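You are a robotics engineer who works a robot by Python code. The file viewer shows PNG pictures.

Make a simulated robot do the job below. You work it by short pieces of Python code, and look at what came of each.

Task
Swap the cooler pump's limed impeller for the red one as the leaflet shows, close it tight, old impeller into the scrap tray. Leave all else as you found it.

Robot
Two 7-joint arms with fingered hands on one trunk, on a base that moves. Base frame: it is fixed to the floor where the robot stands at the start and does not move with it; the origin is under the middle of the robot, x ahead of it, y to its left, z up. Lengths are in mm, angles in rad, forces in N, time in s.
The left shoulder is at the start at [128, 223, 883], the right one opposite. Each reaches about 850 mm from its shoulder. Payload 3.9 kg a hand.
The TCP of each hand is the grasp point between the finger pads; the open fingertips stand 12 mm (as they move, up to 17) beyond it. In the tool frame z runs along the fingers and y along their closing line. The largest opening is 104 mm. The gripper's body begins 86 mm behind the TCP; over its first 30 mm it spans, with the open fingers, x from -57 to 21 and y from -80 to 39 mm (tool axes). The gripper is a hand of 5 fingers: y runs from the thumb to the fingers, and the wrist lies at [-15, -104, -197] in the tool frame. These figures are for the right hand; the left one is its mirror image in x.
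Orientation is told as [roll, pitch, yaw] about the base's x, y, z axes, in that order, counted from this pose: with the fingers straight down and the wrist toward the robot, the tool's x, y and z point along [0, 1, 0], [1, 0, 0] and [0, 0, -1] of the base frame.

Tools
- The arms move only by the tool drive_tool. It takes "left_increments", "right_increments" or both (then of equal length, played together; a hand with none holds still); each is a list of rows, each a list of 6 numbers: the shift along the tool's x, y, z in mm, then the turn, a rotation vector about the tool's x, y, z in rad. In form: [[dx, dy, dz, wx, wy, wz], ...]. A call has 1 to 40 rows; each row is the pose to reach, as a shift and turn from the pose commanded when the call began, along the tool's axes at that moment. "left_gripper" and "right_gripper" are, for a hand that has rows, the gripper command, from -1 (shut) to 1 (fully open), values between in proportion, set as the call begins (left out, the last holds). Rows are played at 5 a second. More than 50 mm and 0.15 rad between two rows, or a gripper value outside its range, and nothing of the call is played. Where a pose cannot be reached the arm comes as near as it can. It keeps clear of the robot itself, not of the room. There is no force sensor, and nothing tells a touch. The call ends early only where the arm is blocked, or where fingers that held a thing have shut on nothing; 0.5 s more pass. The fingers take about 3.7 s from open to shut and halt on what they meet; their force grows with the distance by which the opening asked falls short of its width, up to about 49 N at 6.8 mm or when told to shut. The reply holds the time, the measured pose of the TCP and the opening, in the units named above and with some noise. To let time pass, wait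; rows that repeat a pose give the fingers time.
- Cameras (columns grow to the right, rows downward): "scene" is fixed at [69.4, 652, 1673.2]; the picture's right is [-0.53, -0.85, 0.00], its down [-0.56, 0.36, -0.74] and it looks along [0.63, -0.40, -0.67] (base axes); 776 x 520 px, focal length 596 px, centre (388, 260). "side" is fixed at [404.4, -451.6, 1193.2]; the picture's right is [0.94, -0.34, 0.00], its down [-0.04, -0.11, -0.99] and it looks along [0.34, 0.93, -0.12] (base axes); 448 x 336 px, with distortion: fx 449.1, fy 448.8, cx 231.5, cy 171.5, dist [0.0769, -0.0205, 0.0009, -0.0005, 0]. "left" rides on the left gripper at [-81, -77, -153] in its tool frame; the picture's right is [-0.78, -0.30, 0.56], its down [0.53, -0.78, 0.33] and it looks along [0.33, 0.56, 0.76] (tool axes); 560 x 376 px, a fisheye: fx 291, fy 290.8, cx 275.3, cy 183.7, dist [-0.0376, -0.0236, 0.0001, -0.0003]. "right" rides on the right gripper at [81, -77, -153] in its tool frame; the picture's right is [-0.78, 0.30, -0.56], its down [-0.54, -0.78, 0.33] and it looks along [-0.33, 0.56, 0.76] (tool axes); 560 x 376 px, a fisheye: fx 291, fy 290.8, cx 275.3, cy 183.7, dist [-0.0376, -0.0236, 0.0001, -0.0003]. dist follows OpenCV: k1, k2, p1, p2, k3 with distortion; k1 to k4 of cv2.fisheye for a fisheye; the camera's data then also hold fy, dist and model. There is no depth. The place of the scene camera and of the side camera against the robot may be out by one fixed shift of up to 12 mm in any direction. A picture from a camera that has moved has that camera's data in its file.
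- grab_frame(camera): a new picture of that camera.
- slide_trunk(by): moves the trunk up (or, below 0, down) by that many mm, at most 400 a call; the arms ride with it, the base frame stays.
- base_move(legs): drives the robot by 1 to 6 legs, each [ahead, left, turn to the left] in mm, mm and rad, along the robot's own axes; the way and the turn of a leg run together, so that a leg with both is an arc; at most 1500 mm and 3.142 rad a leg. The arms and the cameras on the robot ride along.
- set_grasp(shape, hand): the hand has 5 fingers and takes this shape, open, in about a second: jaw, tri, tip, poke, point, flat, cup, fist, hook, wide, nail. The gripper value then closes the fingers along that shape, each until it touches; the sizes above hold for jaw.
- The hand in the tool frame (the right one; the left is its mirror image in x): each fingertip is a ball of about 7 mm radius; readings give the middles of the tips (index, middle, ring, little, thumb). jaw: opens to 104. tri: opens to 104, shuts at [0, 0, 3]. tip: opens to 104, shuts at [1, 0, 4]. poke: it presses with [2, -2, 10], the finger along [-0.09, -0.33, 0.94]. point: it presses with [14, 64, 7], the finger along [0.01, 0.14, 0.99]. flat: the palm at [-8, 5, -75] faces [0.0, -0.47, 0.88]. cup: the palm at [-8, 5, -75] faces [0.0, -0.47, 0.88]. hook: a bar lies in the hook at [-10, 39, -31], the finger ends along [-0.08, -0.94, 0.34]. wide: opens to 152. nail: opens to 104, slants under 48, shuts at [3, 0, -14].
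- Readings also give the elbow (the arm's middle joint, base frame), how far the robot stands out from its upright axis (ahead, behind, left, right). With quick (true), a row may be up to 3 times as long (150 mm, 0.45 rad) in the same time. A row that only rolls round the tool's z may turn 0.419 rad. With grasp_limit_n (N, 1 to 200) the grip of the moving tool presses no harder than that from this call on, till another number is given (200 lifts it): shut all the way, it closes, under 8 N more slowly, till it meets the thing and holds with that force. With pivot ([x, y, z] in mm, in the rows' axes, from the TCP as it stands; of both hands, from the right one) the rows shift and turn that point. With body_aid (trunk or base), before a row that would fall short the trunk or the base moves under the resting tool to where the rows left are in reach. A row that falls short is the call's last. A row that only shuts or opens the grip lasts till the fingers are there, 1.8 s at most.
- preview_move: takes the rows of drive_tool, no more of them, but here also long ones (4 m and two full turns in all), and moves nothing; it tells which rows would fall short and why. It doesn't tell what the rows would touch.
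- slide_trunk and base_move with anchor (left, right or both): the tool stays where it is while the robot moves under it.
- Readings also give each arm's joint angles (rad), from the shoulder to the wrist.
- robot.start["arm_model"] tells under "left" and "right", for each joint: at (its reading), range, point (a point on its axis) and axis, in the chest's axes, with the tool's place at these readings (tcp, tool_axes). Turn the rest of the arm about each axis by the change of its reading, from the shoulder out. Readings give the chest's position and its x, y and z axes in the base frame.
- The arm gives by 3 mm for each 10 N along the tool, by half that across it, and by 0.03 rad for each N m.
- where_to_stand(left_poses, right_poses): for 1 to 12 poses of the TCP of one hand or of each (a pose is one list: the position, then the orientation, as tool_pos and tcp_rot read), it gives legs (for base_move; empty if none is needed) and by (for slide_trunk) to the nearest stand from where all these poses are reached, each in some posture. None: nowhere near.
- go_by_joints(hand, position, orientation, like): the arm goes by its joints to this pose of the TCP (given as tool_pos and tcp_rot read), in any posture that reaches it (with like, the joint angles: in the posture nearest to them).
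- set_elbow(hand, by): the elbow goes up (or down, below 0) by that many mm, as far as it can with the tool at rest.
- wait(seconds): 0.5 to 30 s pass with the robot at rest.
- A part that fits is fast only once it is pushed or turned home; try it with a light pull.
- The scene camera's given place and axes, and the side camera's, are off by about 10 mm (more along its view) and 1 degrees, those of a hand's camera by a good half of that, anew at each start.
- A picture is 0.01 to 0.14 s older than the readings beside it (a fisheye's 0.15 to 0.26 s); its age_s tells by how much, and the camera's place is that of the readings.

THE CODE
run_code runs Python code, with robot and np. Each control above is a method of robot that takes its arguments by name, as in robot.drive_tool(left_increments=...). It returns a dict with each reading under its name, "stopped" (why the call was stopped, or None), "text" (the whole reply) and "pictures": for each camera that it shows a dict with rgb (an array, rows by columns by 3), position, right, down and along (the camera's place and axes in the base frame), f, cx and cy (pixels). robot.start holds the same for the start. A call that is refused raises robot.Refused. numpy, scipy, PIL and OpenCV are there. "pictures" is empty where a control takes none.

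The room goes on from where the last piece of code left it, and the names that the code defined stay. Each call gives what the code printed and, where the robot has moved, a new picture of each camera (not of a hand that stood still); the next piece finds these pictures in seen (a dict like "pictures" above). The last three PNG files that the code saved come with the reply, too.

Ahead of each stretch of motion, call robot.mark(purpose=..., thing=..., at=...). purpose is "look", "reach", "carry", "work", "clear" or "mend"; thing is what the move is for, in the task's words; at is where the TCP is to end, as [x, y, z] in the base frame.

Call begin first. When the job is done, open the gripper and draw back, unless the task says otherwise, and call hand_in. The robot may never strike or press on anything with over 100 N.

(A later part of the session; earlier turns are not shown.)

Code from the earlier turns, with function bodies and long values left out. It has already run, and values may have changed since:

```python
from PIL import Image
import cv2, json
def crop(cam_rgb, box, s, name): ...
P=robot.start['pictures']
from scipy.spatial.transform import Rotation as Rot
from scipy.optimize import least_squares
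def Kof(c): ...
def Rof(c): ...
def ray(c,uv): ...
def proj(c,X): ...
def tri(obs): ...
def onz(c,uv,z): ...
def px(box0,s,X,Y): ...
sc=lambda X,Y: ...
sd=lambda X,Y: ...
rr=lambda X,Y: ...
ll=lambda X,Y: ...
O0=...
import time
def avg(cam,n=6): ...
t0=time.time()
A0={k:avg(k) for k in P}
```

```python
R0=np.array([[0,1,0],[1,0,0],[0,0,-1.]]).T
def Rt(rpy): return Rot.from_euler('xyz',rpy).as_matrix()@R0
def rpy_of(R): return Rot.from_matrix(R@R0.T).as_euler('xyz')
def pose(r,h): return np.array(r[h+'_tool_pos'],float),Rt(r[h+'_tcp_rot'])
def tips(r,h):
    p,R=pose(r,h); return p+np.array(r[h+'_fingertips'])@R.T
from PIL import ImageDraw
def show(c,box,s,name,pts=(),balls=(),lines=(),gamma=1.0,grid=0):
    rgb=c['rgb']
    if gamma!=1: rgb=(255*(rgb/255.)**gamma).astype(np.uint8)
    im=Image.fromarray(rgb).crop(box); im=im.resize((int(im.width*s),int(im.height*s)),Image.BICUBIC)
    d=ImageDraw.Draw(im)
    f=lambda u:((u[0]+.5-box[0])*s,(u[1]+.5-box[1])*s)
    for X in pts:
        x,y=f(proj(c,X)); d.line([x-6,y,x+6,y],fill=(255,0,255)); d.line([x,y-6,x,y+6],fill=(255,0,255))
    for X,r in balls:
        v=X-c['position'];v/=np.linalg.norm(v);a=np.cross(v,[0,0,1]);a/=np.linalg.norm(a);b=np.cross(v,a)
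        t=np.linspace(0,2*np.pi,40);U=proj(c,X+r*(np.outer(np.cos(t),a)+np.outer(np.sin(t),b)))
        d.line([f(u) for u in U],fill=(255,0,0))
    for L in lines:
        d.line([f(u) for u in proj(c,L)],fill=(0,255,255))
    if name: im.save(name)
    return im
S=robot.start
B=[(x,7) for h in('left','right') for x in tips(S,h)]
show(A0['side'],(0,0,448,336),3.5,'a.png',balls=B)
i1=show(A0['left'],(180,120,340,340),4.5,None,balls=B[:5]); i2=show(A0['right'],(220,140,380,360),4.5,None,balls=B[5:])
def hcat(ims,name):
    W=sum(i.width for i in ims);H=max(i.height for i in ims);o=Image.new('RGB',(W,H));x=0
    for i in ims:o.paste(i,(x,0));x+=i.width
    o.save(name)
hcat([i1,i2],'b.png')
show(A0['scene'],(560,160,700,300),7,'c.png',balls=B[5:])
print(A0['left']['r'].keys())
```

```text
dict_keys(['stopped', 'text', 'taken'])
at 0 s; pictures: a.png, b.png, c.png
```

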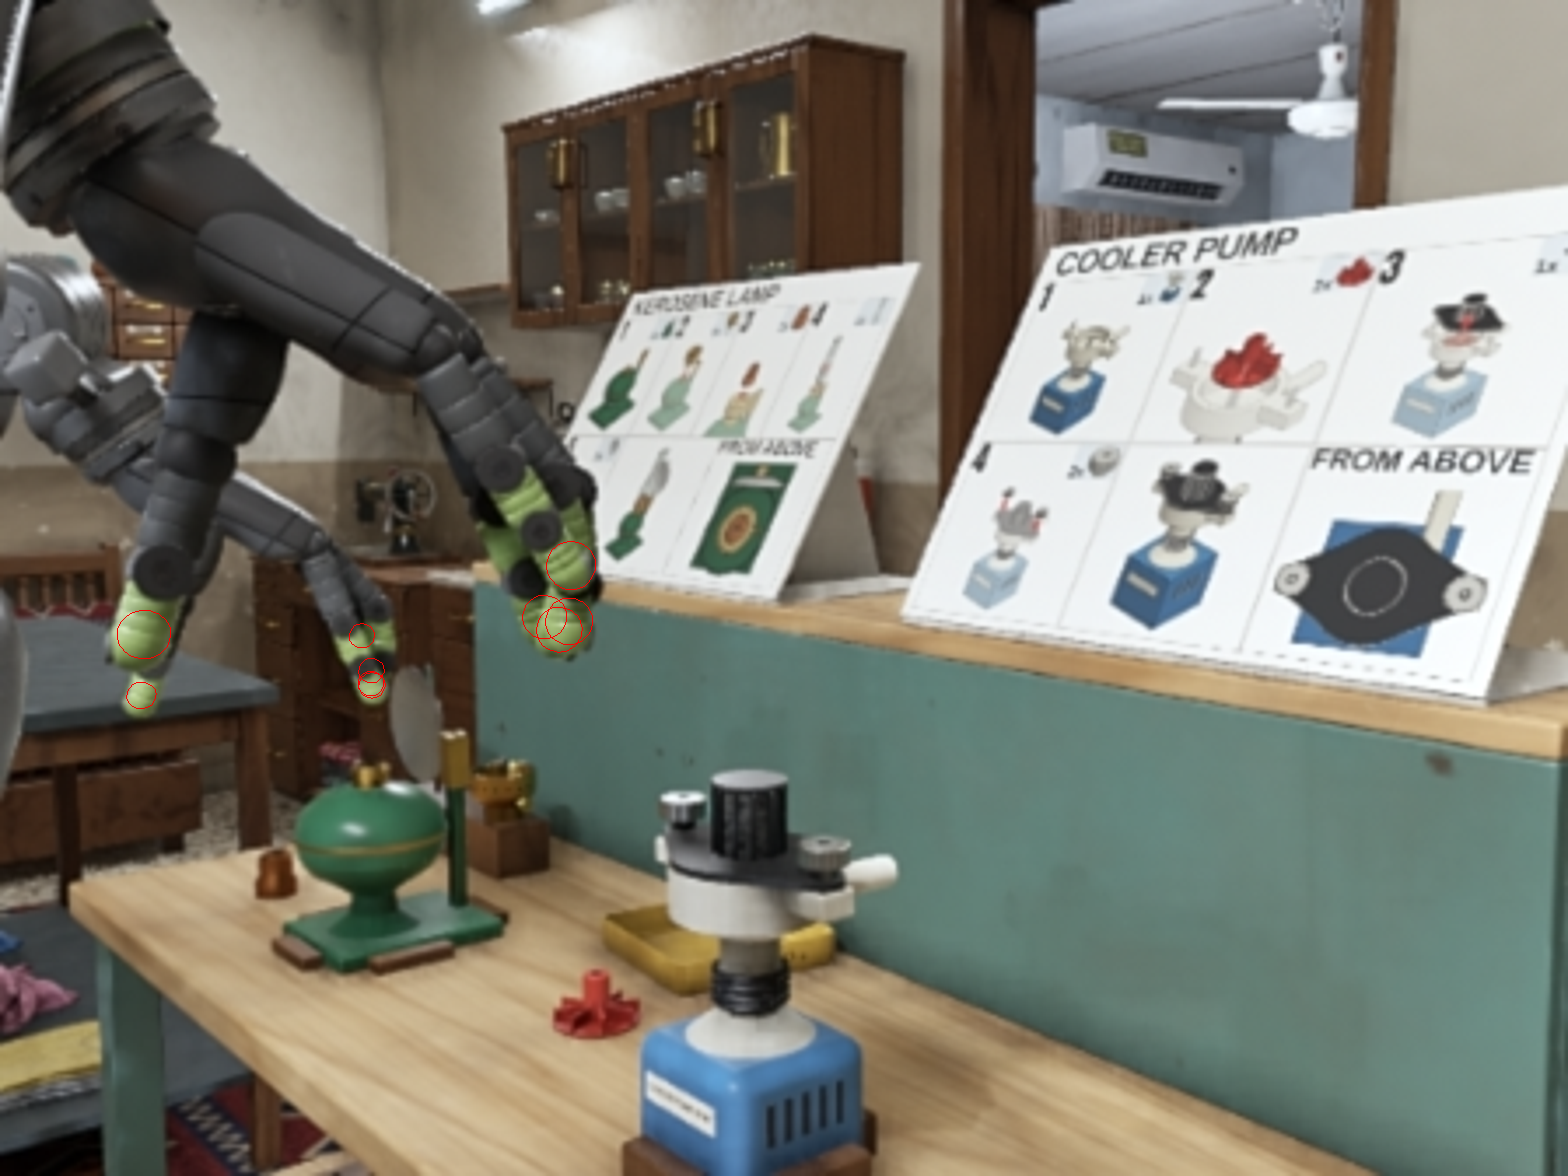

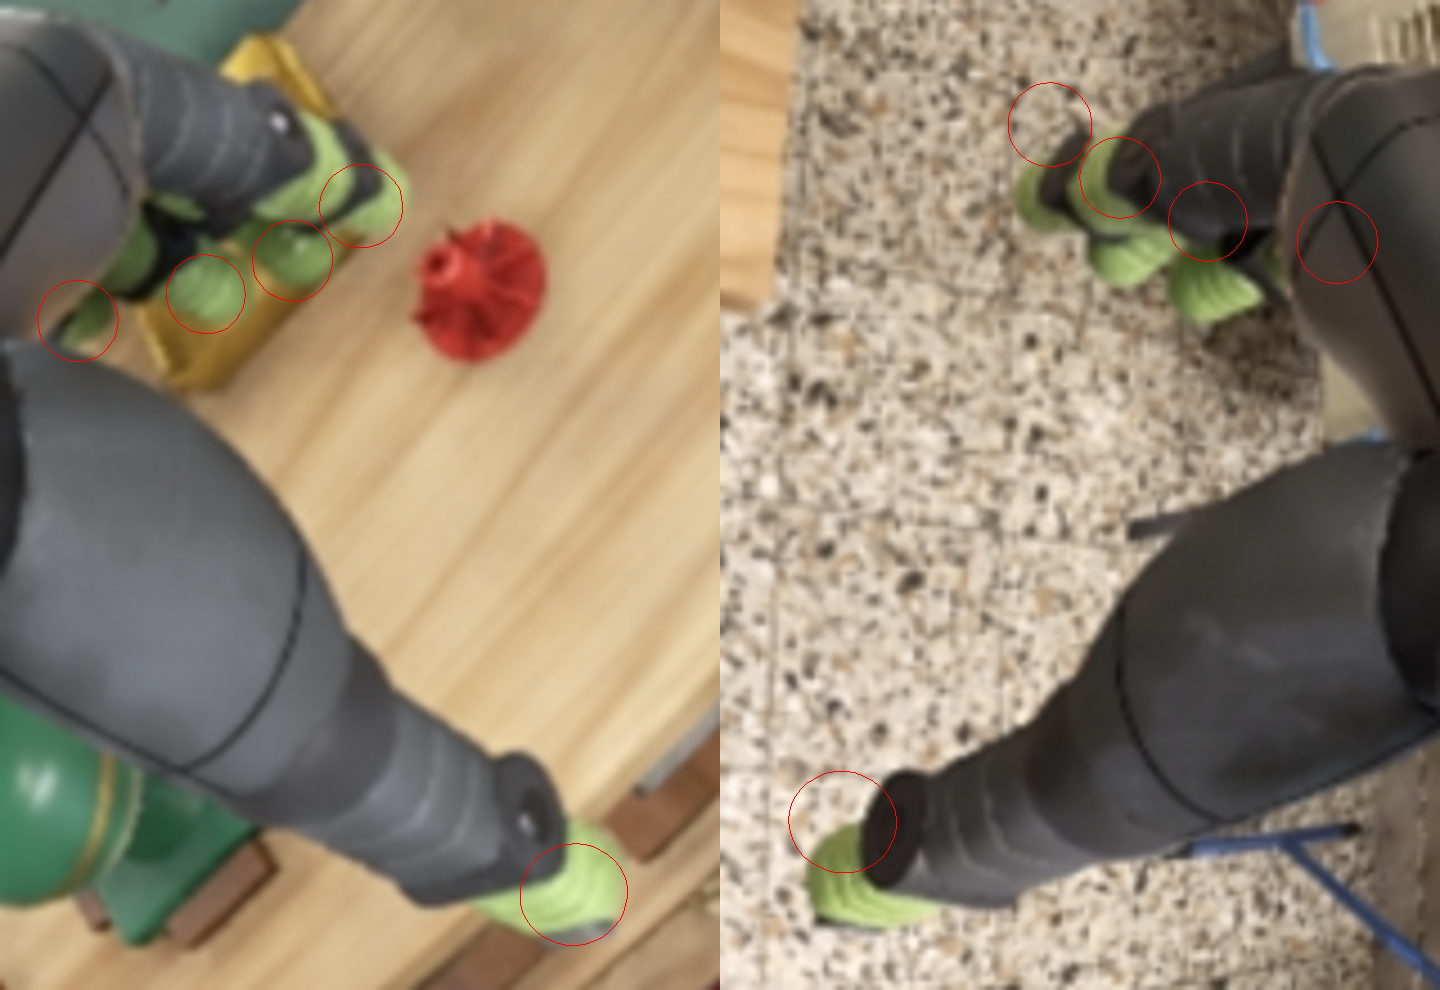

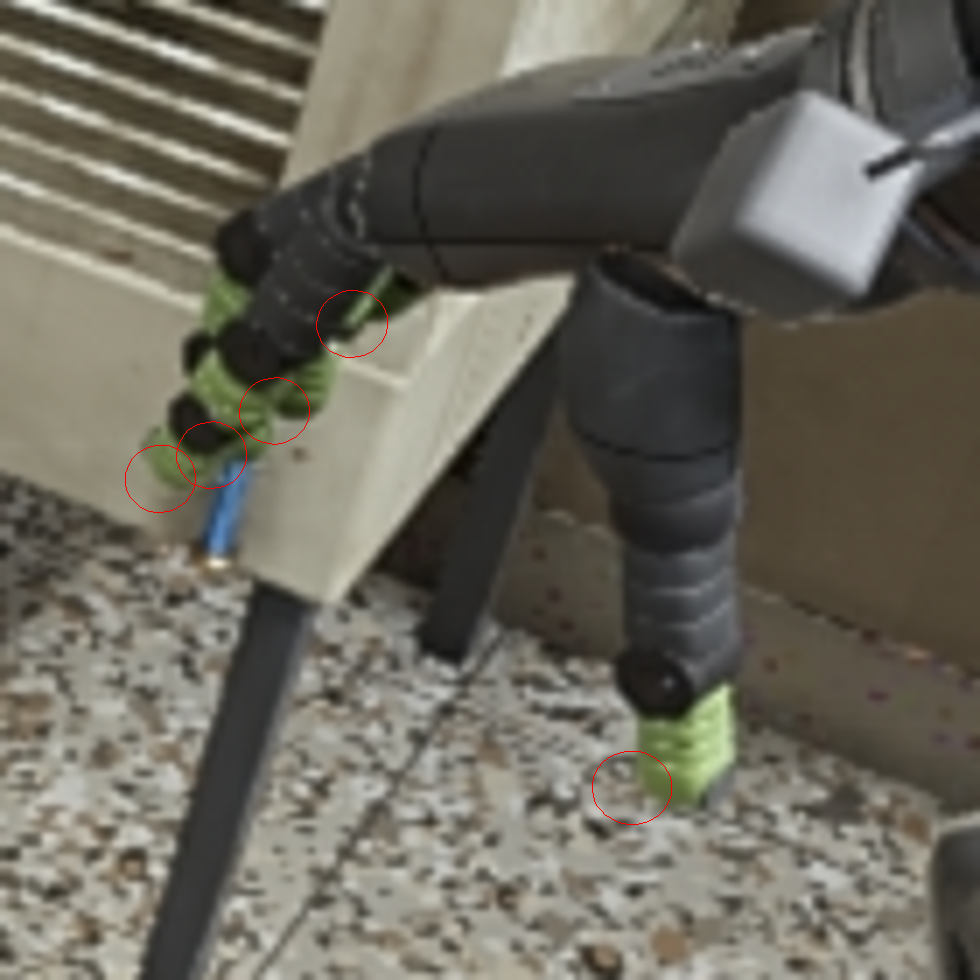

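```python
def corr(c,x):
    c=dict(c);R=Rof(c);U,_,Vt=np.linalg.svd(R);R=U@Vt
    c['position']=np.array(c['position'],float)+R@x[:3]
    R=R@Rot.from_rotvec(x[3:6]).as_matrix()
    c['right'],c['down'],c['along']=R.T
    return c
views=[]
def addview(cam,c,obs,known=()):
    views.append(dict(cam=cam,c=c,obs=dict(obs),known=list(known)))
def sc_(s,d,o=(0,0),sig=1.0): return {k:(px(o,s,*v),sig) for k,v in d.items()}
ob={'scene':sc_(2,dict(tFR=(1046,633),tBR=(745,481),lBL=(350,520),lTL=(117,138),lBR=(706,294),kBR=(187,629),stain=(706,331),spot=(128,850),gTR=(742,303),cknob=(1030,55),cblue=(1155,76),cdisp=(1266,105),drain=(801,155))),
'right':sc_(2.75,dict(tFR=(637,566),tBR=(678,190),stain=(757,3),gTR=(822,28),cknob=(1233,324),cblue=(1275,431),cdisp=(1298,535),drain=(1064,243))),
'left':sc_(2.75,dict(tFR=(1388,92),lBL=(455,135),kBR=(337,303),kTR=(107,111),spot=(594,329),cap=(455,941))),
'side':sc_(3.5,dict(lBL=(902,618),lTL=(1052,247),lBR=(1486,700),kBR=(778,600),kTR=(919,263),stain=(1440,764),spot=(660,752),cap=(275,851),gTR=(1560,760)))}
O0['imp']['scene']=px((120,360),6,886,492)
for k,o in O0.items():
    for c,uv in o.items(): ob[c][k]=(uv,0.4)
tl=tips(S,'left');tr=tips(S,'right')
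kn={'scene':[(tr[4],px((560,160),7,680,765),1.2),(tr[0],px((560,160),7,180,458),1.5)],
'side':[(tr[4],px((0,0),3.5,137,641),1.2),(tl[4],px((0,0),3.5,141,702),1),(tl[1],px((0,0),3.5,372,691),1),(tr[1],px((0,0),3.5,562,636),1.5)],
'left':[(tl[4],px((180,120),4.5,576,885),1.5),(tl[0],px((180,120),4.5,370,198),1.5),(tl[1],px((180,120),4.5,297,250),1.5),(tl[2],px((180,120),4.5,211,284),1.5)],
'right':[(tr[4],px((220,140),4.5,858-720,875),1.5),(tr[0],px((220,140),4.5,1055-720,195),1.5),(tr[1],px((220,140),4.5,1127-720,249),1.5),(tr[2],px((220,140),4.5,1210-720,284),1.5)]}
for k in ob: addview(k,A0[k],ob[k],kn[k])
CAMS=['scene','side','left','right']
CX={k:np.zeros(6) for k in CAMS}; PT={}
def BA(verbose=True,extra=None):
    names=sorted({k for v in views for k in v['obs']})
    names=[n for n in names if sum(n in v['obs'] for v in views)>=2]
    for n in names:
        if n not in PT: PT[n]=tri([(corr(v['c'],CX[v['cam']]),v['obs'][n][0]) for v in views if n in v['obs']])[0]
    hv=[i for i,v in enumerate(views) if v['cam'] in('left','right')]
    x0=np.r_[np.concatenate([CX[k] for k in CAMS]),np.zeros(6*len(hv)),np.concatenate([PT[n] for n in names])]
    def f(x,rep=False):
        cx={k:x[6*i:6*i+6] for i,k in enumerate(CAMS)}
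        vx={i:x[24+6*j:30+6*j] for j,i in enumerate(hv)}
        pt=dict(zip(names,x[24+6*len(hv):].reshape(-1,3)));r=[]
        for k in CAMS:
            s=(10,.015) if k in('scene','side') else (4,.008)
            r+=[cx[k][:3]/s[0],cx[k][3:]/s[1]]
        for i,v in enumerate(views):
            c=corr(v['c'],cx[v['cam']]+(vx[i] if i in vx else 0))
            if i in vx: r+=[vx[i][:3]/.3,vx[i][3:]/.001]
            ns=[n for n in v['obs'] if n in pt]
            X=[pt[n] for n in ns]+[k[0] for k in v['known']]
            U=np.array([v['obs'][n][0] for n in ns]+[k[1] for k in v['known']]);sg=np.array([v['obs'][n][1] for n in ns]+[k[2] for k in v['known']])
            e=np.atleast_2d(proj(c,X))-U; r.append((e/sg[:,None]).ravel())
            if rep: print(i,v['cam'],' '.join('%s(%.1f,%.1f)'%(n,*a) for n,a in zip(ns+['k']*len(v['known']),e)))
        if extra: r.append(np.array(extra(pt)))
        return np.concatenate(r)
    s=least_squares(f,x0,x_scale='jac',loss='soft_l1',f_scale=2)
    for i,k in enumerate(CAMS): CX[k]=s.x[6*i:6*i+6]
    sdv=np.sqrt(np.diag(np.linalg.inv(s.jac.T@s.jac)))
    for n,p,e in zip(names,s.x[24+6*len(hv):].reshape(-1,3),sdv[24+6*len(hv):].reshape(-1,3)):
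        PT[n]=p
        if verbose: print(n,p.round(1),e.round(1))
    if verbose:
        f(s.x,True)
        for i,k in enumerate(CAMS): print(k,CX[k][:3].round(1),(CX[k][3:]*1000).round(1),sdv[6*i:6*i+3].round(1),(1000*sdv[6*i+3:6*i+6]).round(1))
ex=lambda p:[(p['nutL'][2]-p['nutR'][2])/.3,(p['tFR'][2]-p['tBR'][2])/1,(p['lBL'][2]-p['lBR'][2])/1,(p['lBL'][2]-p['kBR'][2])/1,*(((p['nutL']+p['nutR'])/2-p['knob'])[:2]/.4)]
BA(extra=ex)
C=lambda c,k:corr(c,CX[k])
```

```text
cap [418.1 907.3 832.2] [ 2.7 12.1  6.3]
cblue [1227.8 -725.9  994.9] [28.7 31.3 14.2]
cdisp [1089.4 -803.6  983.2] [29.6 39.9 17.1]
cknob [1402.1 -644.4  986.5] [29.  25.2 12.9]
drain [2095.9 -695.4  549.5] [58.4 34.7 29.7]
gTR [ 977.6  119.3 1025.8] [4.3 2.2 3. ]
imp [607.4 535.7 829.1] [1.9 2.1 2.6]
kBR [ 783.8  688.2 1047.2] [3.3 3.1 2.6]
kTR [ 926.2  737.7 1308.7] [6.6 6.  3.5]
knob [ 641.8  306.7 1004.8] [1.6 1.1 1.6]
lBL [ 833.7  557.6 1047.5] [3.5 2.5 2.6]
lBR [ 974.5  161.5 1047.8] [4.2 2.4 2.6]
lTL [ 977.1  608.8 1311.1] [5.2 3.  3.1]
nutL [621.9 363.3 985.3] [1.5 1.2 1.7]
nutR [662.  250.3 985.2] [1.7 1.1 1.7]
spot [737.3 780.5 910.8] [5.2 3.8 5. ]
stain [ 958.5  172.1 1016.6] [4.2 2.1 3. ]
tBR [979.3 120.  791. ] [6.7 3.1 5.3]
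tFR [619.3  -8.1 791. ] [3.5 3.2 5.3]
0 scene tFR(-0.4,-0.4) tBR(-0.2,-0.3) lBL(-0.2,0.2) lTL(-0.0,0.3) lBR(-0.1,0.3) kBR(-0.1,-0.6) stain(-0.1,0.8) spot(0.9,-0.4) gTR(-0.2,-1.2) cknob(-0.1,0.1) cblue(-0.0,0.0) cdisp(0.0,-0.0) drain(0.0,-0.0) nutL(-0.2,0.1) nutR(0.4,0.1) knob(-0.1,-0.0) imp(-0.1,0.0) k(-0.3,0.0) k(1.3,-0.6)
1 right tFR(-0.3,0.3) tBR(-0.3,0.6) stain(0.0,0.3) gTR(0.1,0.1) cknob(0.3,0.1) cblue(0.0,0.0) cdisp(-0.0,-0.0) drain(-0.1,0.0) nutL(0.0,-0.1) nutR(0.0,-0.3) knob(0.1,0.1) imp(-0.1,0.1) k(-0.2,0.1) k(0.4,-0.0) k(-0.4,-1.1) k(0.1,0.4)
2 left tFR(0.4,-0.1) lBL(0.3,-0.3) kBR(-0.1,-0.1) kTR(0.1,0.0) spot(-65.6,60.5) cap(-0.1,-0.3) nutL(0.4,0.1) knob(-0.3,-0.1) imp(0.1,-0.2) k(-0.9,-0.6) k(-0.2,0.2) k(0.9,0.6) k(0.9,0.3)
3 side lBL(-0.1,-0.1) lTL(0.3,-0.6) lBR(0.1,0.2) kBR(-1.0,0.3) kTR(-0.0,-0.1) stain(0.3,-0.8) spot(7.8,1.1) cap(-0.3,0.2) gTR(-0.5,0.8) nutL(-0.0,0.1) nutR(0.0,-0.2) knob(-0.0,0.2) imp(-0.0,-0.0) k(1.0,0.5) k(-0.3,-0.1) k(-0.4,-1.0) k(-0.9,-0.6)
scene [-2.8  7.  20.9] [4.7 3.6 3.8] [4.3 3.5 3.7] [4.2 4.7 2.8]
side [-0.5 -1.4  3.6] [-2.   0.3  9.4] [2.2 1.9 4.2] [3.1 2.9 4.3]
left [ 1.1  0.8 -1.9] [-2.3 -9.8 -7.2] [1.1 1.4 1.3] [5.4 4.6 3.2]
right [  0.1 -11.9  -5.5] [-1.  -7.3  0.4] [0.9 1.4 1.5] [5.  3.5 2.7]
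at 0 s; pictures: none, as the robot has not moved
```

```python
for v in views: v['obs'].pop('spot',None)
PT.pop('spot')
BA(False,ex)
for k in ('nutL','nutR','knob','imp','tFR'): print(k,PT[k])
AM=S['arm_model']
def fk(h,q,full=False):
    m=AM[h];R=np.eye(3);t=np.zeros(3);pts=[];axs=[]
    for i in range(7):
        a=np.array(m['axis'][i]);a=a/np.linalg.norm(a);p=np.array(m['point'][i])
        pts.append(R@p+t);axs.append(R@a)
        Ri=cv2.Rodrigues(a*(q[i]-m['at'][i]))[0]
        t=R@(p-Ri@p)+t;R=R@Ri
    p=R@m['tcp']+t;Rr=R@np.array(m['tool_axes']).T
    return (p,Rr,np.array(pts),np.array(axs)) if full else (p,Rr)
def chest(r): return np.array(r['chest position']),np.array(r['chest axes']).T
def ik(h,p,R,q0,ch,it=40,null=0.05):
    cp,cR=ch;p=cR.T@(p-cp);R=cR.T@R;q=np.array(q0,float);rg=np.array(AM[h]['range']);lo=rg[:,0]+.03;hi=rg[:,1]-.03
    for i in range(it):
        a,Ra,pts,axs=fk(h,q,True)
        e=np.r_[(p-a)/300,cv2.Rodrigues(R@Ra.T)[0].ravel()]
        if i>3 and np.linalg.norm(e)<1e-3: break
        J=np.r_[np.cross(axs,a-pts).T/300,axs.T]
        Ji=J.T@np.linalg.inv(J@J.T+1e-3*np.eye(6))
        u=(q-(lo+hi)/2)/((hi-lo)/2)
        dq=Ji@e+(np.eye(7)-Ji@J)@(-null*4*u**5)*(i<4)
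        at=((q<=lo)&(dq<0))|((q>=hi)&(dq>0))
        if at.any():
            J2=J*(~at);dq=J2.T@np.linalg.solve(J2@J2.T+1e-3*np.eye(6),e)
        q=np.clip(q+dq*min(1,.3/np.abs(dq).max()),lo,hi)
    return q,np.linalg.norm(e)
ch0=chest(S)
def sweep(h,p,ch,q0,y0=0,pr=False):
    q,e=ik(h,p,Rt([0,0,y0]),q0,ch,100)
    for _ in range(5): q,e=ik(h,p,Rt([0,0,y0]),q,ch,100)
    if e>5e-3: return None
    out=[]
    for sg in(-1,1):
        qq=q.copy();y=y0
        while abs(y-y0)<4:
            q2,e=ik(h,p,Rt([0,0,y+sg*.15]),qq,ch)
            if e>5e-3 or np.abs(q2-qq).max()>.6: break
            qq=q2;y+=sg*.15
            if pr: print(round(y,2),qq)
        out.append(round(y,2))
    return out
for n in('nutL','nutR'):
    print(n,sweep('left',PT[n],ch0,S['left_joint angles']),sweep('right',PT[n],ch0,S['right_joint angles'],.8))
for h in('left','right'):
  for ys in([-1.5,-.7,0,.7,1.5],[-1,0,1,2,2.6]):
    ps=[[*map(float,PT[n]),0,0,y] for n in('nutL','nutR') for y in ys]
    print(h,ys,robot.where_to_stand(**{h+'_poses':ps})['text'])
print(onz(C(A0['right'],'right'),px((0,0),2.75,260,868),150),onz(C(A0['right'],'right'),px((0,0),2.75,400,945),150))
```

```text
nutL [621.187 362.738 985.903]
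nutR [661.25  249.974 985.807]
knob [ 641.089  306.226 1005.405]
imp [606.69  534.466 830.232]
tFR [618.224  -7.782 792.514]
nutL [-1.35, 1.2] None
nutR [-1.05, 0.45] None
left [-1.5, -0.7, 0, 0.7, 1.5] legs: [[150.0, 0.0, 0.0]]
by: 100.0
left [-1, 0, 1, 2, 2.6] legs: [[225.0, 0.0, 0.0]]
by: 100.0
right [-1.5, -0.7, 0, 0.7, 1.5] legs: [[225.0, 300.0, 0.0]]
by: 100.0
right [-1, 0, 1, 2, 2.6] legs: [[225.0, 300.0, 0.0]]
by: 100.0
[233.516 127.652 150.   ] [230.96  -93.956 150.   ]
at 0 s; pictures: scene, side
```

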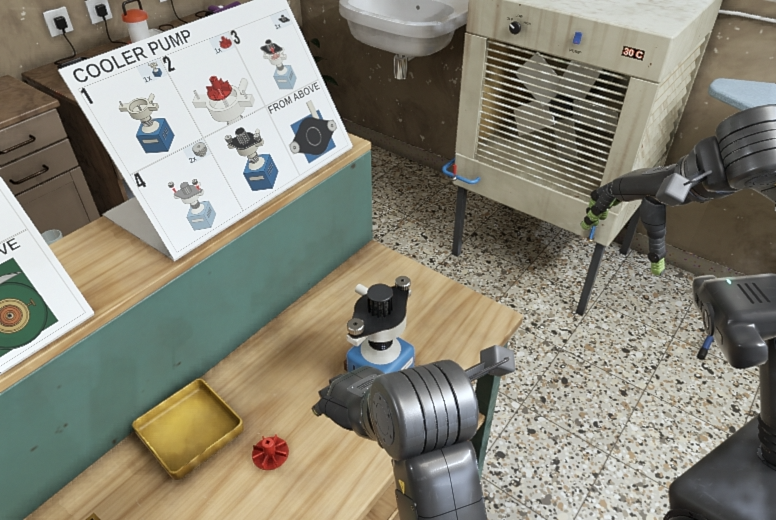

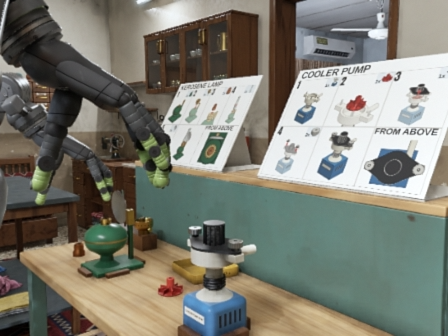

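```python
TH=0.341; nv=np.array([np.cos(TH),np.sin(TH),0]); tv=np.array([-np.sin(TH),np.cos(TH),0]); ez=np.array([0,0,1.])
def chs(d,l,dz,pitch=0.435,cx=94.5,th=TH):
    Rz=Rot.from_euler('z',th).as_matrix()
    return (d*nv+l*tv+Rz@[cx,0,898.7+dz],Rz@Rot.from_euler('y',pitch).as_matrix())
qL=S['left_joint angles'];qR=S['right_joint angles']
for pitch in(.435,.1):
  for dz in(100,200,300):
    for d in(130,190,240):
        ch=chs(d,75,dz,pitch)
        print(pitch,dz,d,'L',sweep('left',PT['nutL'],ch,qL,0),'R',sweep('right',PT['nutR'],ch,qR,.7),'Rm',sweep('right',PT['nutR'],ch,qL,.7),'L on R',sweep('left',PT['nutR'],ch,qL,0))
```

```text
0.435 100 130 L None R [-1.55, 1.3] Rm None L on R None
0.435 100 190 L [-1.5, 0] R [-1.85, 1.45] Rm [0.7, 2.05] L on R None
0.435 100 240 L [-1.65, 0.15] R [-3.35, 1.6] Rm [0.55, 2.35] L on R None
0.435 200 130 L [-1.2, 0] R [-3.35, 1.3] Rm [0.7, 1.9] L on R None
0.435 200 190 L [-1.65, 0.15] R [-3.35, 1.45] Rm [0.55, 2.35] L on R None
0.435 200 240 L [-1.95, 0.15] R [-3.35, 1.45] Rm [0.55, 2.5] L on R None
0.435 300 130 L [-1.35, 0] R [-3.35, 1.3] Rm [0.7, 1.9] L on R None
0.435 300 190 L [-1.65, 0.15] R [-3.35, 1.45] Rm [0.55, 2.35] L on R None
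0.435 300 240 L [-1.95, 0.15] R [-3.35, 1.45] Rm [0.55, 2.65] L on R None
0.1 100 130 L None R [-1.55, 1.3] Rm None L on R None
0.1 100 190 L [-1.5, 0.15] R [-2.0, 1.45] Rm [0.55, 2.2] L on R None
0.1 100 240 L [-1.8, 0.15] R [-3.35, 1.6] Rm [0.55, 2.35] L on R None
0.1 200 130 L [-1.2, 0] R [-3.35, 1.3] Rm [0.7, 1.9] L on R None
0.1 200 190 L [-1.65, 0.15] R [-3.35, 1.45] Rm [0.55, 2.35] L on R None
0.1 200 240 L [-1.95, 0.15] R [-3.35, 1.45] Rm [0.55, 2.5] L on R None
0.1 300 130 L None R [-3.35, 1.3] Rm None L on R None
0.1 300 190 L [-1.5, 0] R [-3.35, 1.45] Rm [0.7, 2.05] L on R None
0.1 300 240 L [-1.65, 0] R [-3.35, 1.45] Rm [0.7, 2.35] L on R None
at 0 s; pictures: none, as the robot has not moved
```

```python
ch=chs(200,75,150,.3)
print(sweep('right',PT['nutR'],ch,qR,.7,pr=True))
print(sweep('left',PT['nutL'],ch,qL,0,pr=True))
def chb(x,y,dz,pitch=.435,th=0):
    Rz=Rot.from_euler('z',th).as_matrix()
    return (np.array([x,y,0])+Rz@[94.5,0,898.7+dz],Rz@Rot.from_euler('y',pitch).as_matrix())
for dz in(0,100,200):
  for x in(80,150,220):
    for y in(-80,0,80,160):
        ch=chb(x,y,dz)
        print(dz,x,y,'L',sweep('left',PT['nutL'],ch,qL,0),'LonR',sweep('left',PT['nutR'],ch,qL,-.3),'R',sweep('right',PT['nutR'],ch,qR,.7))
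```

```text
0.55 [ 2.29   0.613 -1.502  2.14  -1.741  1.495 -1.794]
0.4 [ 2.332  0.565 -1.541  2.13  -1.736  1.561 -1.629]
0.25 [ 2.377  0.513 -1.586  2.11  -1.713  1.618 -1.472]
0.1 [ 2.422  0.459 -1.635  2.08  -1.672  1.665 -1.323]
-0.05 [ 2.466  0.405 -1.684  2.041 -1.617  1.703 -1.184]
-0.2 [ 2.506  0.35  -1.733  1.995 -1.552  1.735 -1.055]
-0.35 [ 2.539  0.298 -1.779  1.943 -1.48   1.762 -0.935]
-0.5 [ 2.566  0.248 -1.822  1.885 -1.403  1.788 -0.824]
-0.65 [ 2.585  0.201 -1.863  1.824 -1.325  1.813 -0.72 ]
-0.8 [ 2.597  0.16  -1.901  1.761 -1.246  1.838 -0.621]
-0.95 [ 2.603  0.123 -1.936  1.695 -1.167  1.864 -0.525]
-1.1 [ 2.603  0.092 -1.968  1.63  -1.09   1.891 -0.429]
-1.25 [ 2.597  0.067 -1.997  1.566 -1.014  1.918 -0.331]
-1.4 [ 2.586  0.049 -2.022  1.505 -0.941  1.945 -0.229]
-1.55 [ 2.57   0.037 -2.041  1.446 -0.87   1.97  -0.122]
-1.7 [ 2.568  0.024 -2.079  1.393 -0.786  1.977 -0.024]
-1.85 [ 2.567  0.015 -2.12   1.345 -0.699  1.977  0.075]
-2.0 [ 2.559  0.016 -2.146  1.306 -0.622  1.977  0.185]
-2.15 [ 2.539  0.032 -2.149  1.274 -0.562  1.977  0.313]
-2.3 [ 2.504  0.066 -2.116  1.253 -0.527  1.977  0.466]
-2.45 [ 2.454  0.113 -2.049  1.242 -0.518  1.973  0.64 ]
-2.6 [ 2.418  0.157 -1.997  1.241 -0.504  1.948  0.8  ]
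-2.75 [ 2.389  0.202 -1.952  1.252 -0.493  1.908  0.954]
-2.9 [ 2.364  0.25  -1.91   1.273 -0.488  1.855  1.102]
-3.05 [ 2.343  0.3   -1.869  1.303 -0.491  1.793  1.247]
-3.2 [ 2.325  0.352 -1.831  1.342 -0.503  1.722  1.39 ]
-3.35 [ 2.309  0.405 -1.796  1.389 -0.523  1.645  1.532]
0.85 [ 2.22   0.694 -1.445  2.127 -1.686  1.352 -2.149]
1.0 [ 2.183  0.723 -1.415  2.105 -1.632  1.294 -2.341]
1.15 [ 2.141  0.741 -1.381  2.073 -1.564  1.253 -2.54 ]
1.3 [ 2.092  0.747 -1.337  2.033 -1.488  1.238 -2.742]
1.45 [ 2.032  0.74  -1.278  1.986 -1.413  1.253 -2.94 ]
[-3.35, 1.45]
-0.15 [-0.541  2.468  1.264  2.133  1.595 -1.041  1.026]
-0.3 [-0.563  2.434  1.268  2.112  1.662 -0.977  0.815]
-0.45 [-0.586  2.41   1.273  2.081  1.754 -0.928  0.586]
-0.6 [-0.616  2.394  1.284  2.042  1.865 -0.903  0.347]
-0.75 [-0.651  2.388  1.302  1.995  1.982 -0.905  0.106]
-0.9 [-0.691  2.391  1.328  1.942  2.095 -0.932 -0.126]
-1.05 [-0.732  2.404  1.355  1.884  2.198 -0.982 -0.341]
-1.2 [-0.77   2.425  1.381  1.823  2.286 -1.048 -0.539]
-1.35 [-0.803  2.454  1.404  1.759  2.359 -1.126 -0.718]
-1.5 [-0.831  2.489  1.422  1.694  2.418 -1.213 -0.882]
-1.65 [-0.853  2.53   1.436  1.629  2.465 -1.304 -1.032]
0.15 [-0.614  2.536  1.379  2.144  1.492 -1.294  1.39 ]
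[-1.65, 0.15]
0 80 -80 L [-1.35, 1.8] LonR [-1.65, 1.2] R None
0 80 0 L [-1.65, 1.5] LonR [-1.8, 0.9] R None
0 80 80 L [-1.95, 1.2] LonR [-1.5, 0.3] R [-0.05, 0.85]
0 80 160 L [-2.1, 0.75] LonR None R [-0.8, 1.0]
0 150 -80 L [-1.5, 1.95] LonR [-1.95, 1.5] R None
0 150 0 L [-1.8, 1.65] LonR [-2.1, 1.05] R [0.55, 1.0]
0 150 80 L [-2.1, 1.35] LonR [-2.1, 0.6] R [-0.35, 1.15]
0 150 160 L [-2.4, 0.9] LonR [-1.65, -0.15] R [-0.8, 1.15]
0 220 -80 L [-1.65, 1.95] LonR [-1.95, 1.5] R None
0 220 0 L [-1.95, 1.65] LonR [-2.25, 1.2] R [0.4, 1.3]
0 220 80 L [-2.25, 1.35] LonR [-2.55, 0.75] R [-0.5, 1.3]
0 220 160 L [-2.55, 1.05] LonR [-2.1, 0.0] R [-0.5, 1.45]
100 80 -80 L [-1.8, 2.25] LonR [-2.1, 1.65] R None
100 80 0 L [-2.25, 1.95] LonR [-2.25, 1.2] R [0.55, 1.0]
100 80 80 L [-2.4, 1.5] LonR [-1.95, 0.6] R [-0.35, 1.0]
100 80 160 L [-2.55, 1.05] LonR [-1.5, -0.15] R [-1.1, 1.0]
100 150 -80 L [-2.1, 2.55] LonR [-2.55, 1.95] R None
100 150 0 L [-2.7, 2.25] LonR [-2.7, 1.35] R [0.25, 1.15]
100 150 80 L [-2.85, 1.8] LonR [-2.55, 0.75] R [-0.5, 1.15]
100 150 160 L [-3.0, 1.2] LonR [-2.1, 0.0] R [-1.25, 1.15]
100 220 -80 L [-2.85, 0.45] LonR [-3.0, 2.25] R None
100 220 0 L [-3.3, 2.55] LonR [-3.15, 1.65] R [0.25, 1.3]
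100 220 80 L [-3.45, 2.1] LonR [-3.0, 0.9] R [-0.5, 1.45]
100 220 160 L [-3.3, 1.35] LonR [-2.4, 0.15] R [-1.4, 1.45]
200 80 -80 L [-2.85, 2.85] LonR [-2.55, 2.1] R None
200 80 0 L [-3.15, 2.55] LonR [-2.55, 1.5] R [0.4, 1.0]
200 80 80 L [-3.0, 1.95] LonR [-2.25, 0.75] R [-0.5, 1.15]
200 80 160 L [-2.85, 1.2] LonR [-1.8, 0.0] R [-1.25, 1.0]
200 150 -80 L [-3.15, 2.85] LonR [-3.45, 2.25] R None
200 150 0 L [-3.45, 2.4] LonR [-3.3, 1.8] R [0.25, 1.3]
200 150 80 L [-3.75, 1.95] LonR [-2.85, 0.9] R [-0.5, 1.3]
200 150 160 L [-3.45, 1.35] LonR [-2.25, 0.15] R [-1.4, 1.3]
200 220 -80 L [-3.3, 1.05] LonR [-3.75, 2.25] R None
200 220 0 L [-3.6, 0] LonR [-4.05, -0.15] R [0.25, 1.45]
200 220 80 L None LonR None R [-0.5, 1.45]
200 220 160 L None LonR [-2.55, 0.0] R [-3.35, 1.45]
at 0 s; pictures: none, as the robot has not moved
```

```python
robot.mark(purpose='reach',thing='left cover nut of the cooler pump',at=[621,363,985])
r=robot.slide_trunk(by=170,anchor='left')
print(r['text'])
r=robot.set_grasp(shape='tri',hand='left')
print(r['text'])
```

```text
t: 3.2
left_tool_pos: [408.8, 457.4, 1043.1]
left_tcp_rot: [0.0, 0.003, 0.0]
left_opening: 103.5
left_shape: jaw
left_fingertips: [[-5.3, 57.9, 2.9], [11.5, 58.6, 4.6], [27.8, 60.2, -0.2], [42.5, 56.5, -18.7], [-0.8, -58.7, 2.0]]
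left_joint angles: [0.48, 1.424, 0.281, 1.937, 1.438, -1.618, 0.323]
left_elbow: [78.7, 546.7, 1058.1]
right_tool_pos: [434.8, 43.7, 1298.4]
right_tcp_rot: [0.002, 0.004, 0.002]
right_opening: 103.8
right_shape: jaw
right_fingertips: [[6.0, 58.0, 2.5], [-11.1, 59.4, 4.4], [-28.1, 59.2, -0.4], [-42.9, 57.1, -18.7], [0.5, -58.4, 1.8]]
right_joint angles: [2.499, 0.049, -1.307, 1.108, -1.536, 1.885, -2.053]
right_elbow: [269.2, -218.9, 1333.2]
trunk travel left (down, up): [-210.0, 181.0]
robot x, y, heading: [-0.3, 0.9, 0.001]
stands out: [511.0, 411.0, 616.0, 291.0]
chest position: [4.6, 2.7, 1094.3]
chest axes: [[0.993, -0.0003, -0.1184], [0.0, 1.0, -0.0023], [0.1184, 0.0023, 0.993]]
t: 4.1
left_tool_pos: [409.4, 458.8, 1043.6]
left_tcp_rot: [0.0, 0.003, 0.0]
left_opening: 102.2
left_shape: tri
left_fingertips: [[-8.1, 57.4, 2.9], [10.0, 59.1, 4.1], [25.0, -7.1, -50.8], [37.2, -8.5, -56.0], [-0.8, -58.7, 2.0]]
left_joint angles: [0.482, 1.426, 0.281, 1.936, 1.44, -1.618, 0.323]
left_elbow: [78.7, 546.7, 1058.1]
right_tool_pos: [435.5, 43.4, 1300.5]
right_tcp_rot: [0.002, 0.004, 0.002]
right_opening: 103.8
right_shape: jaw
right_fingertips: [[6.0, 58.0, 2.5], [-11.1, 59.4, 4.4], [-28.1, 59.2, -0.4], [-42.9, 57.1, -18.7], [0.5, -58.4, 1.8]]
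right_joint angles: [2.501, 0.049, -1.307, 1.108, -1.534, 1.885, -2.053]
right_elbow: [269.2, -218.9, 1333.2]
trunk travel left (down, up): [-210.0, 181.0]
robot x, y, heading: [-0.3, 0.9, 0.001]
stands out: [511.0, 411.0, 617.0, 291.0]
chest position: [4.5, 2.8, 1094.3]
chest axes: [[0.993, -0.0003, -0.1182], [0.0, 1.0, -0.0024], [0.1182, 0.0024, 0.993]]
at 4 s; pictures: scene, right, side
```

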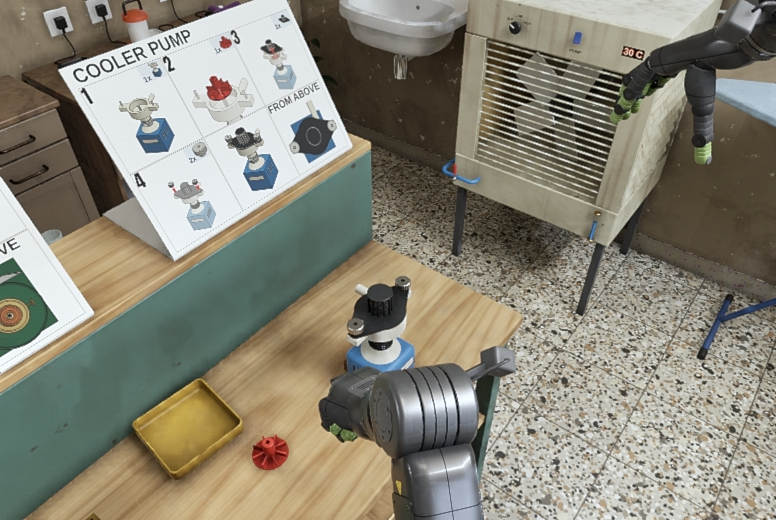

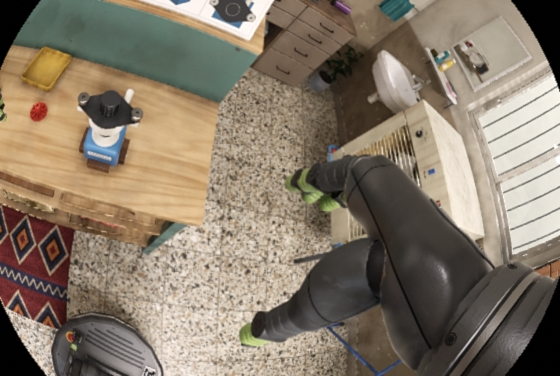

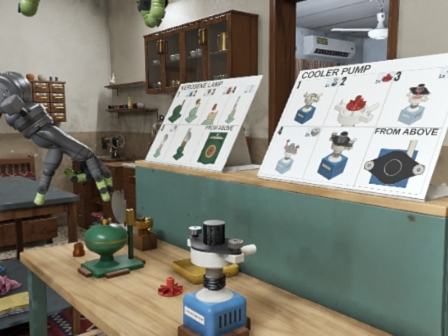

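```python
cR=C(A0['right'],'right');cL=C(A0['left'],'left')
print('leg foot',onz(cR,px((0,0),2.75,405,683),0),onz(cL,px((0,0),2.75,1325,508),0),'rug',onz(cR,px((0,0),2.75,190,610),0),onz(cR,px((0,0),2.75,140,918),0))
for u in[(130,960),(170,890),(260,868),(340,890),(400,945),(460,1025)]: print('base',onz(cR,px((0,0),2.75,*u),80),onz(cR,px((0,0),2.75,*u),300))
ch1=chest(r);qL=r['left_joint angles'];qR=r['right_joint angles']
def chb(x,y,th=0):
    Rz=Rot.from_euler('z',th).as_matrix()
    return (np.array([x,y,0])+Rz@ch1[0],Rz@ch1[1])
cS=C(A0['scene'],'scene')
tc=[onz(cS,px((120,360),6,*u),818) for u in[(75,380),(480,110),(735,365),(320,680)]];print(tc)
tray=np.mean(tc,0)
for x in(150,200,240):
    for y in(-80,-30,30):
        ch=chb(x,y)
        print(x,y,'L',sweep('left',PT['nutL'],ch,qL,0),'LonR',sweep('left',PT['nutR'],ch,qL,-.3),'imp',sweep('left',PT['imp'],ch,qL,.3),'tray',sweep('left',tray,ch,qL,.5),'Rknob',sweep('right',PT['knob'],ch,qR,.8))
```

```text
leg foot [614.184  40.993   0.   ] [616.944  40.773   0.   ] rug [513.045 412.812   0.   ] [  8.674 282.864   0.   ]
base [-51.897 270.742  80.   ] [ 24.01  245.849 300.   ]
base [107.505 242.487  80.   ] [154.423 222.732 300.   ]
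base [225.41  127.271  80.   ] [250.886 128.469 300.   ]
base [259.786   5.616  80.   ] [279.01   28.938 300.   ]
base [ 222.697 -107.948   80.   ] [248.666 -63.973 300.   ]
base [ 134.846 -238.582   80.   ] [ 176.792 -170.85   300.   ]
[array([762.863, 703.164, 818.   ]), array([791.228, 581.034, 818.   ]), array([671.866, 551.566, 818.   ]), array([641.695, 674.351, 818.   ])]
150 -80 L [-2.25, 2.7] LonR [-2.7, 2.7] imp [-1.2, 3.0] tray [0.35, 1.4] Rknob None
150 -30 L [-2.7, 2.7] LonR [-2.4, 1.5] imp [-1.65, 3.3] tray [-0.1, 1.7] Rknob None
150 30 L [-3.3, 2.55] LonR [-2.25, 1.05] imp [-2.7, 3.0] tray [-0.55, 2.0] Rknob [0.65, 0.95]
200 -80 L [-3.0, 2.85] LonR [-3.3, 2.4] imp [-1.65, 3.45] tray [0.05, 1.85] Rknob None
200 -30 L [-3.3, 2.4] LonR [-3.45, 2.4] imp [-2.7, 3.0] tray [-0.4, 2.15] Rknob None
200 30 L [-3.45, 2.25] LonR [-3.6, 2.25] imp [-3.0, 2.7] tray [-0.85, 2.45] Rknob [0.5, 1.1]
240 -80 L [-3.15, 2.85] LonR [-3.45, 2.25] imp [-2.4, 3.3] tray [-0.25, 2.15] Rknob None
240 -30 L [-3.45, 2.55] LonR [-3.75, 2.25] imp [-2.85, 2.85] tray [-0.55, 2.45] Rknob None
240 30 L [-3.6, 2.1] LonR [-3.9, 2.1] imp [-3.15, 2.55] tray [-1.15, 2.75] Rknob [0.5, 1.25]
at 4 s; pictures: none, as the robot has not moved
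```

```python
A1={'right':avg('right',3)}
r=robot.base_move(legs=[[190,15,0]])
print(r['text'])
A2={k:avg(k,4) for k in CAMS}
show(A2['left'],(0,0,560,376),2.75,'a.png')
```

```text
t: 6.3
left_tool_pos: [601.2, 473.7, 1044.5]
left_tcp_rot: [0.0, 0.003, 0.0]
left_opening: 102.2
left_shape: tri
left_fingertips: [[-8.1, 57.4, 2.9], [10.0, 59.1, 4.1], [25.7, -7.4, -55.3], [35.9, -7.5, -61.6], [0.0, -60.3, 1.7]]
left_joint angles: [0.482, 1.428, 0.279, 1.936, 1.442, -1.618, 0.323]
left_elbow: [271.4, 561.3, 1059.9]
right_tool_pos: [626.5, 58.0, 1299.7]
right_tcp_rot: [0.002, 0.004, 0.002]
right_opening: 103.8
right_shape: jaw
right_fingertips: [[6.0, 58.0, 2.5], [-11.1, 59.4, 4.4], [-28.1, 59.2, -0.4], [-42.9, 57.1, -18.7], [0.5, -58.4, 1.8]]
right_joint angles: [2.501, 0.049, -1.307, 1.108, -1.534, 1.885, -2.053]
right_elbow: [460.2, -204.0, 1332.0]
trunk travel left (down, up): [-211.0, 181.0]
robot x, y, heading: [194.0, 12.6, -0.001]
stands out: [511.0, 411.0, 616.0, 291.0]
chest position: [197.0, 17.2, 1094.3]
chest axes: [[0.993, -0.0001, -0.1181], [-0.0001, 1.0, -0.0023], [0.1181, 0.0023, 0.993]]
at 6 s; pictures: scene, right, left, side, a.png
```

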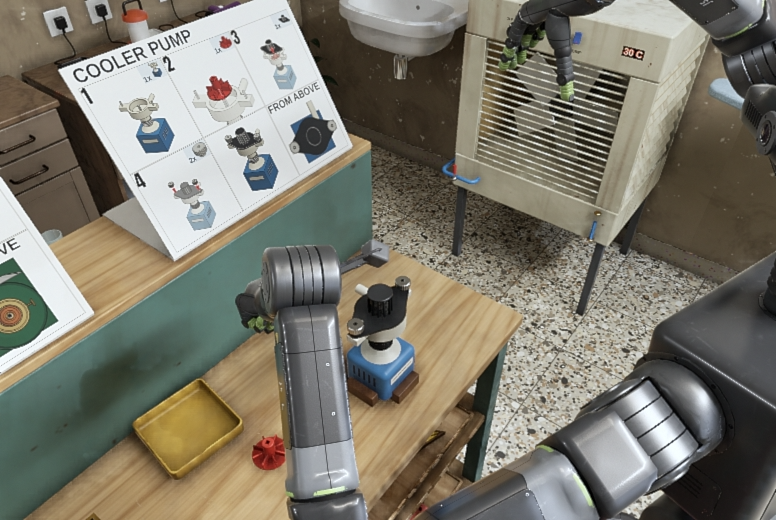

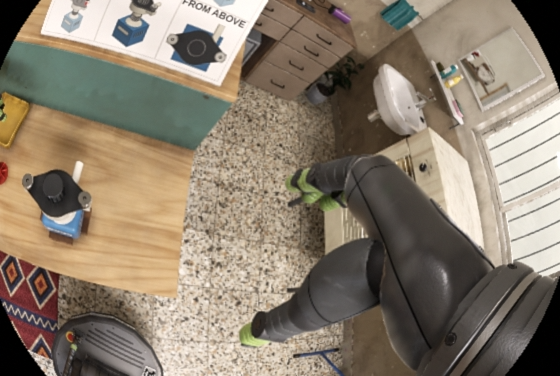

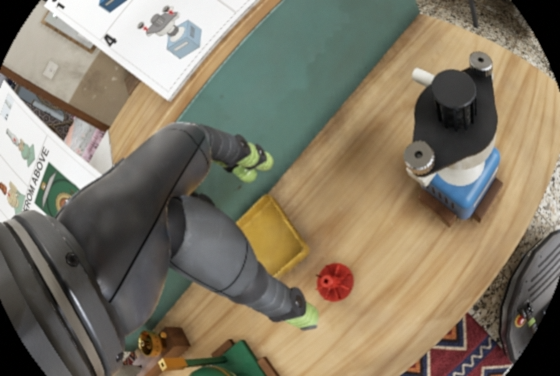

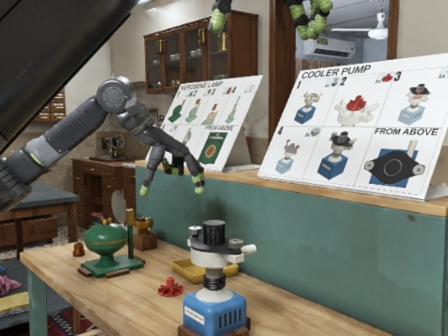

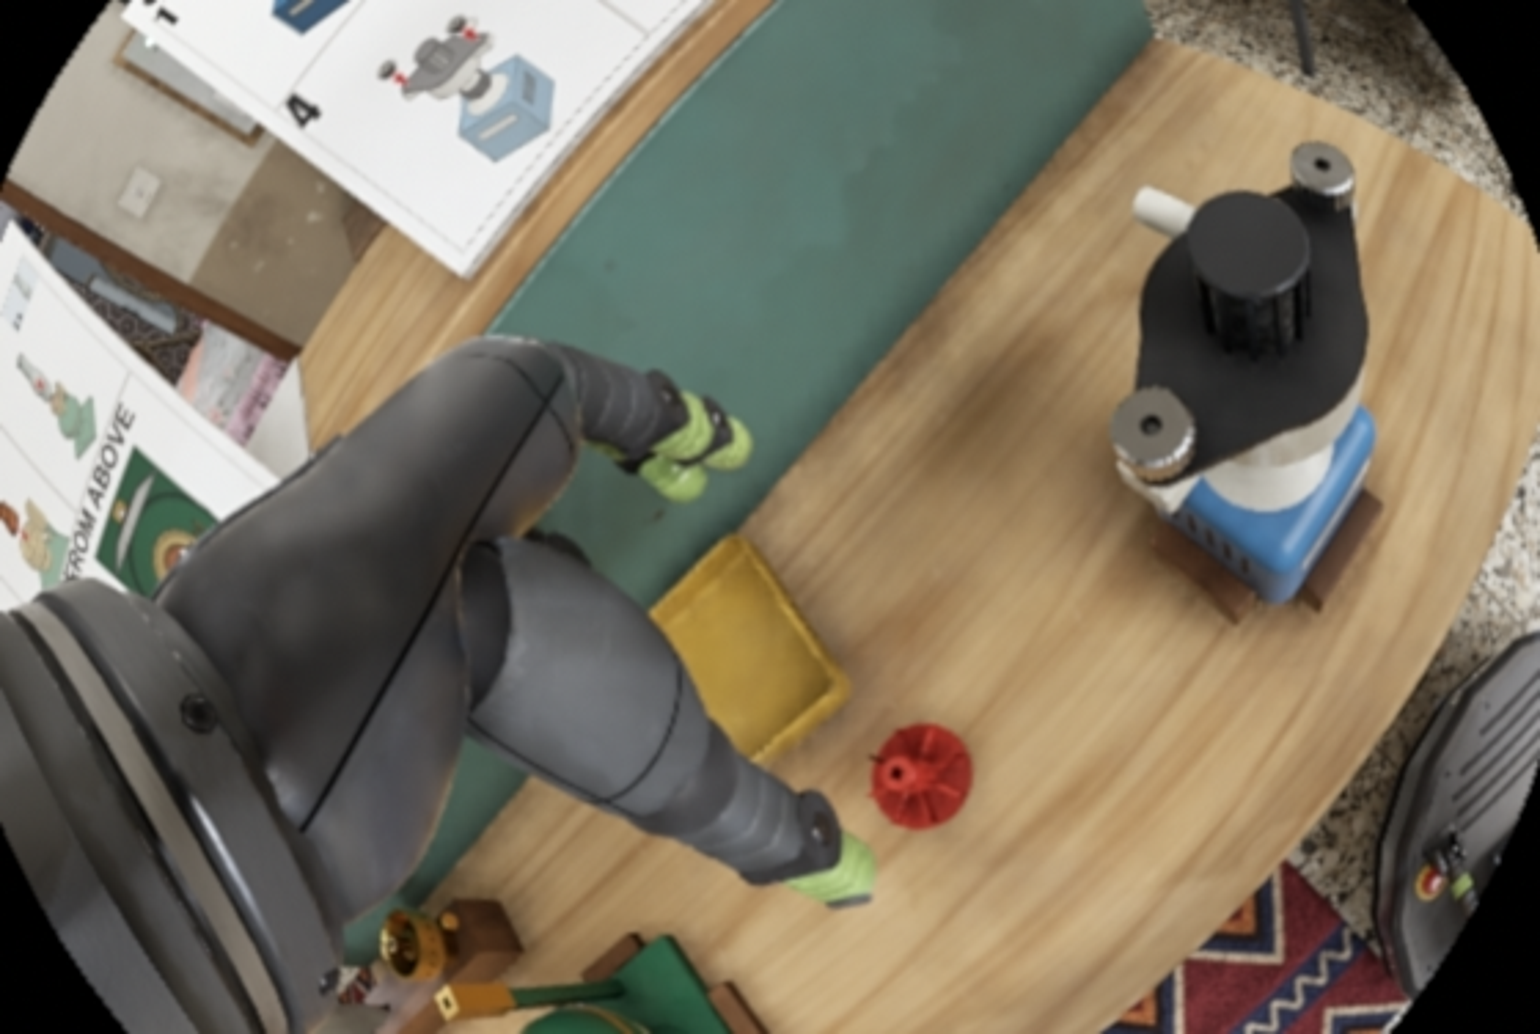

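```python
def circ(X,r,n=60):
    t=np.linspace(0,2*np.pi,n);return np.array(X)+np.c_[r*np.cos(t),r*np.sin(t),0*t]
def hole(c,uv,rad=6,w=3.0):
    g=cv2.cvtColor(c['rgb'],cv2.COLOR_RGB2GRAY).astype(np.float32)
    s=8;x0=int(round(uv[0]))-20;y0=int(round(uv[1]))-20
    g=cv2.copyMakeBorder(g,30,30,30,30,cv2.BORDER_REPLICATE)[y0+30:y0+71,x0+30:x0+71]
    g=cv2.resize(g,None,fx=s,fy=s,interpolation=cv2.INTER_CUBIC)
    d=cv2.GaussianBlur(g,(0,0),w*s*.6)-cv2.GaussianBlur(g,(0,0),w*s*.85)
    yy,xx=np.mgrid[:d.shape[0],:d.shape[1]];U=x0+(xx+.5)/s-.5;V=y0+(yy+.5)/s-.5
    d[np.hypot(U-uv[0],V-uv[1])>rad]=1e9
    i=np.unravel_index(d.argmin(),d.shape);return np.array([U[i],V[i]])
def autoobs(cam,c,names,rad=5,sig=.35,out='h.png',pts=None):
    cc=C(c,cam);o={};ims=[]
    for n in names:
        X=(pts or PT)[n]
        u=proj(cc,X);w=max(1.5,2.3*c['f']/np.linalg.norm(X-cc['position']))
        h=hole(c,u,rad,w);o[n]=(h,sig);print(cam,n,h.round(2),'minus pred',(h-u).round(2))
        b=(int(u[0])-20,int(u[1])-20,int(u[0])+20,int(u[1])+20)
        im=show(cc,b,8,None,pts=[X]);d=ImageDraw.Draw(im);x,y=(h+.5-b[:2])*8;d.ellipse([x-2,y-2,x+2,y+2],fill=(0,255,0));ims.append(im)
    hcat(ims,out);return o
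o=autoobs('left',A2['left'],['nutL','nutR','imp'],out='a.png')
o.update(sc_(2.75,dict(lBL=(467,279),tBR=(1154,39),kTR=(12,218))));o.update(sc_(2.75,dict(knob=(1248,244)),sig=.5))
addview('left',A2['left'],o)
o=autoobs('right',A1['right'],['nutL','nutR'],out='b.png');addview('right',A1['right'],o)
o=autoobs('right',A2['right'],['nutL','nutR'],out='b.png');addview('right',A2['right'],o)
BA(False,ex)
for k in ('nutL','nutR','knob','imp','tFR'): print(k,PT[k])
print(CX)
L=[circ(PT['nutL'],12),circ(PT['nutR'],12),circ(PT['knob'],18),circ(PT['nutL']-[0,0,11],12)]
i1=show(C(A2['left'],'left'),(390,40,520,200),6,None,lines=L,gamma=.7)
i2=show(C(A2['side'],'side'),(130,130,260,290),6,None,lines=L,balls=[(x,7) for x in tips(r,'left')])
hcat([i1,i2],'c.png')
```

```text
left nutL [418.44 152.81] minus pred [ 2.12 -2.5 ]
left nutR [480.19  59.31] minus pred [ 1.15 -1.16]
left imp [325.56 280.81] minus pred [0.39 0.09]
right nutL [83.06 96.06] minus pred [-0.26  0.01]
right nutR [137.06 111.94] minus pred [0.27 0.14]
right nutL [ 26.69 179.31] minus pred [-0.56  0.35]
right nutR [ 84.06 197.06] minus pred [-0.06  0.22]
nutL [621.075 361.344 987.009]
nutR [660.886 248.744 986.88 ]
knob [ 640.76   305.149 1006.103]
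imp [607.106 532.733 831.723]
tFR [616.704  -7.425 795.848]
{'scene': array([-1.865,  7.153, 24.482,  0.006,  0.005,  0.005]), 'side': array([-0.692, -0.382,  5.713,  0.   , -0.   ,  0.008]), 'left': array([-0.199,  3.355, -0.694,  0.008, -0.005, -0.007]), 'right': array([ -0.169, -11.713,  -5.093,  -0.001,  -0.005,   0.001])}
at 6 s; pictures: a.png, b.png, c.png
```

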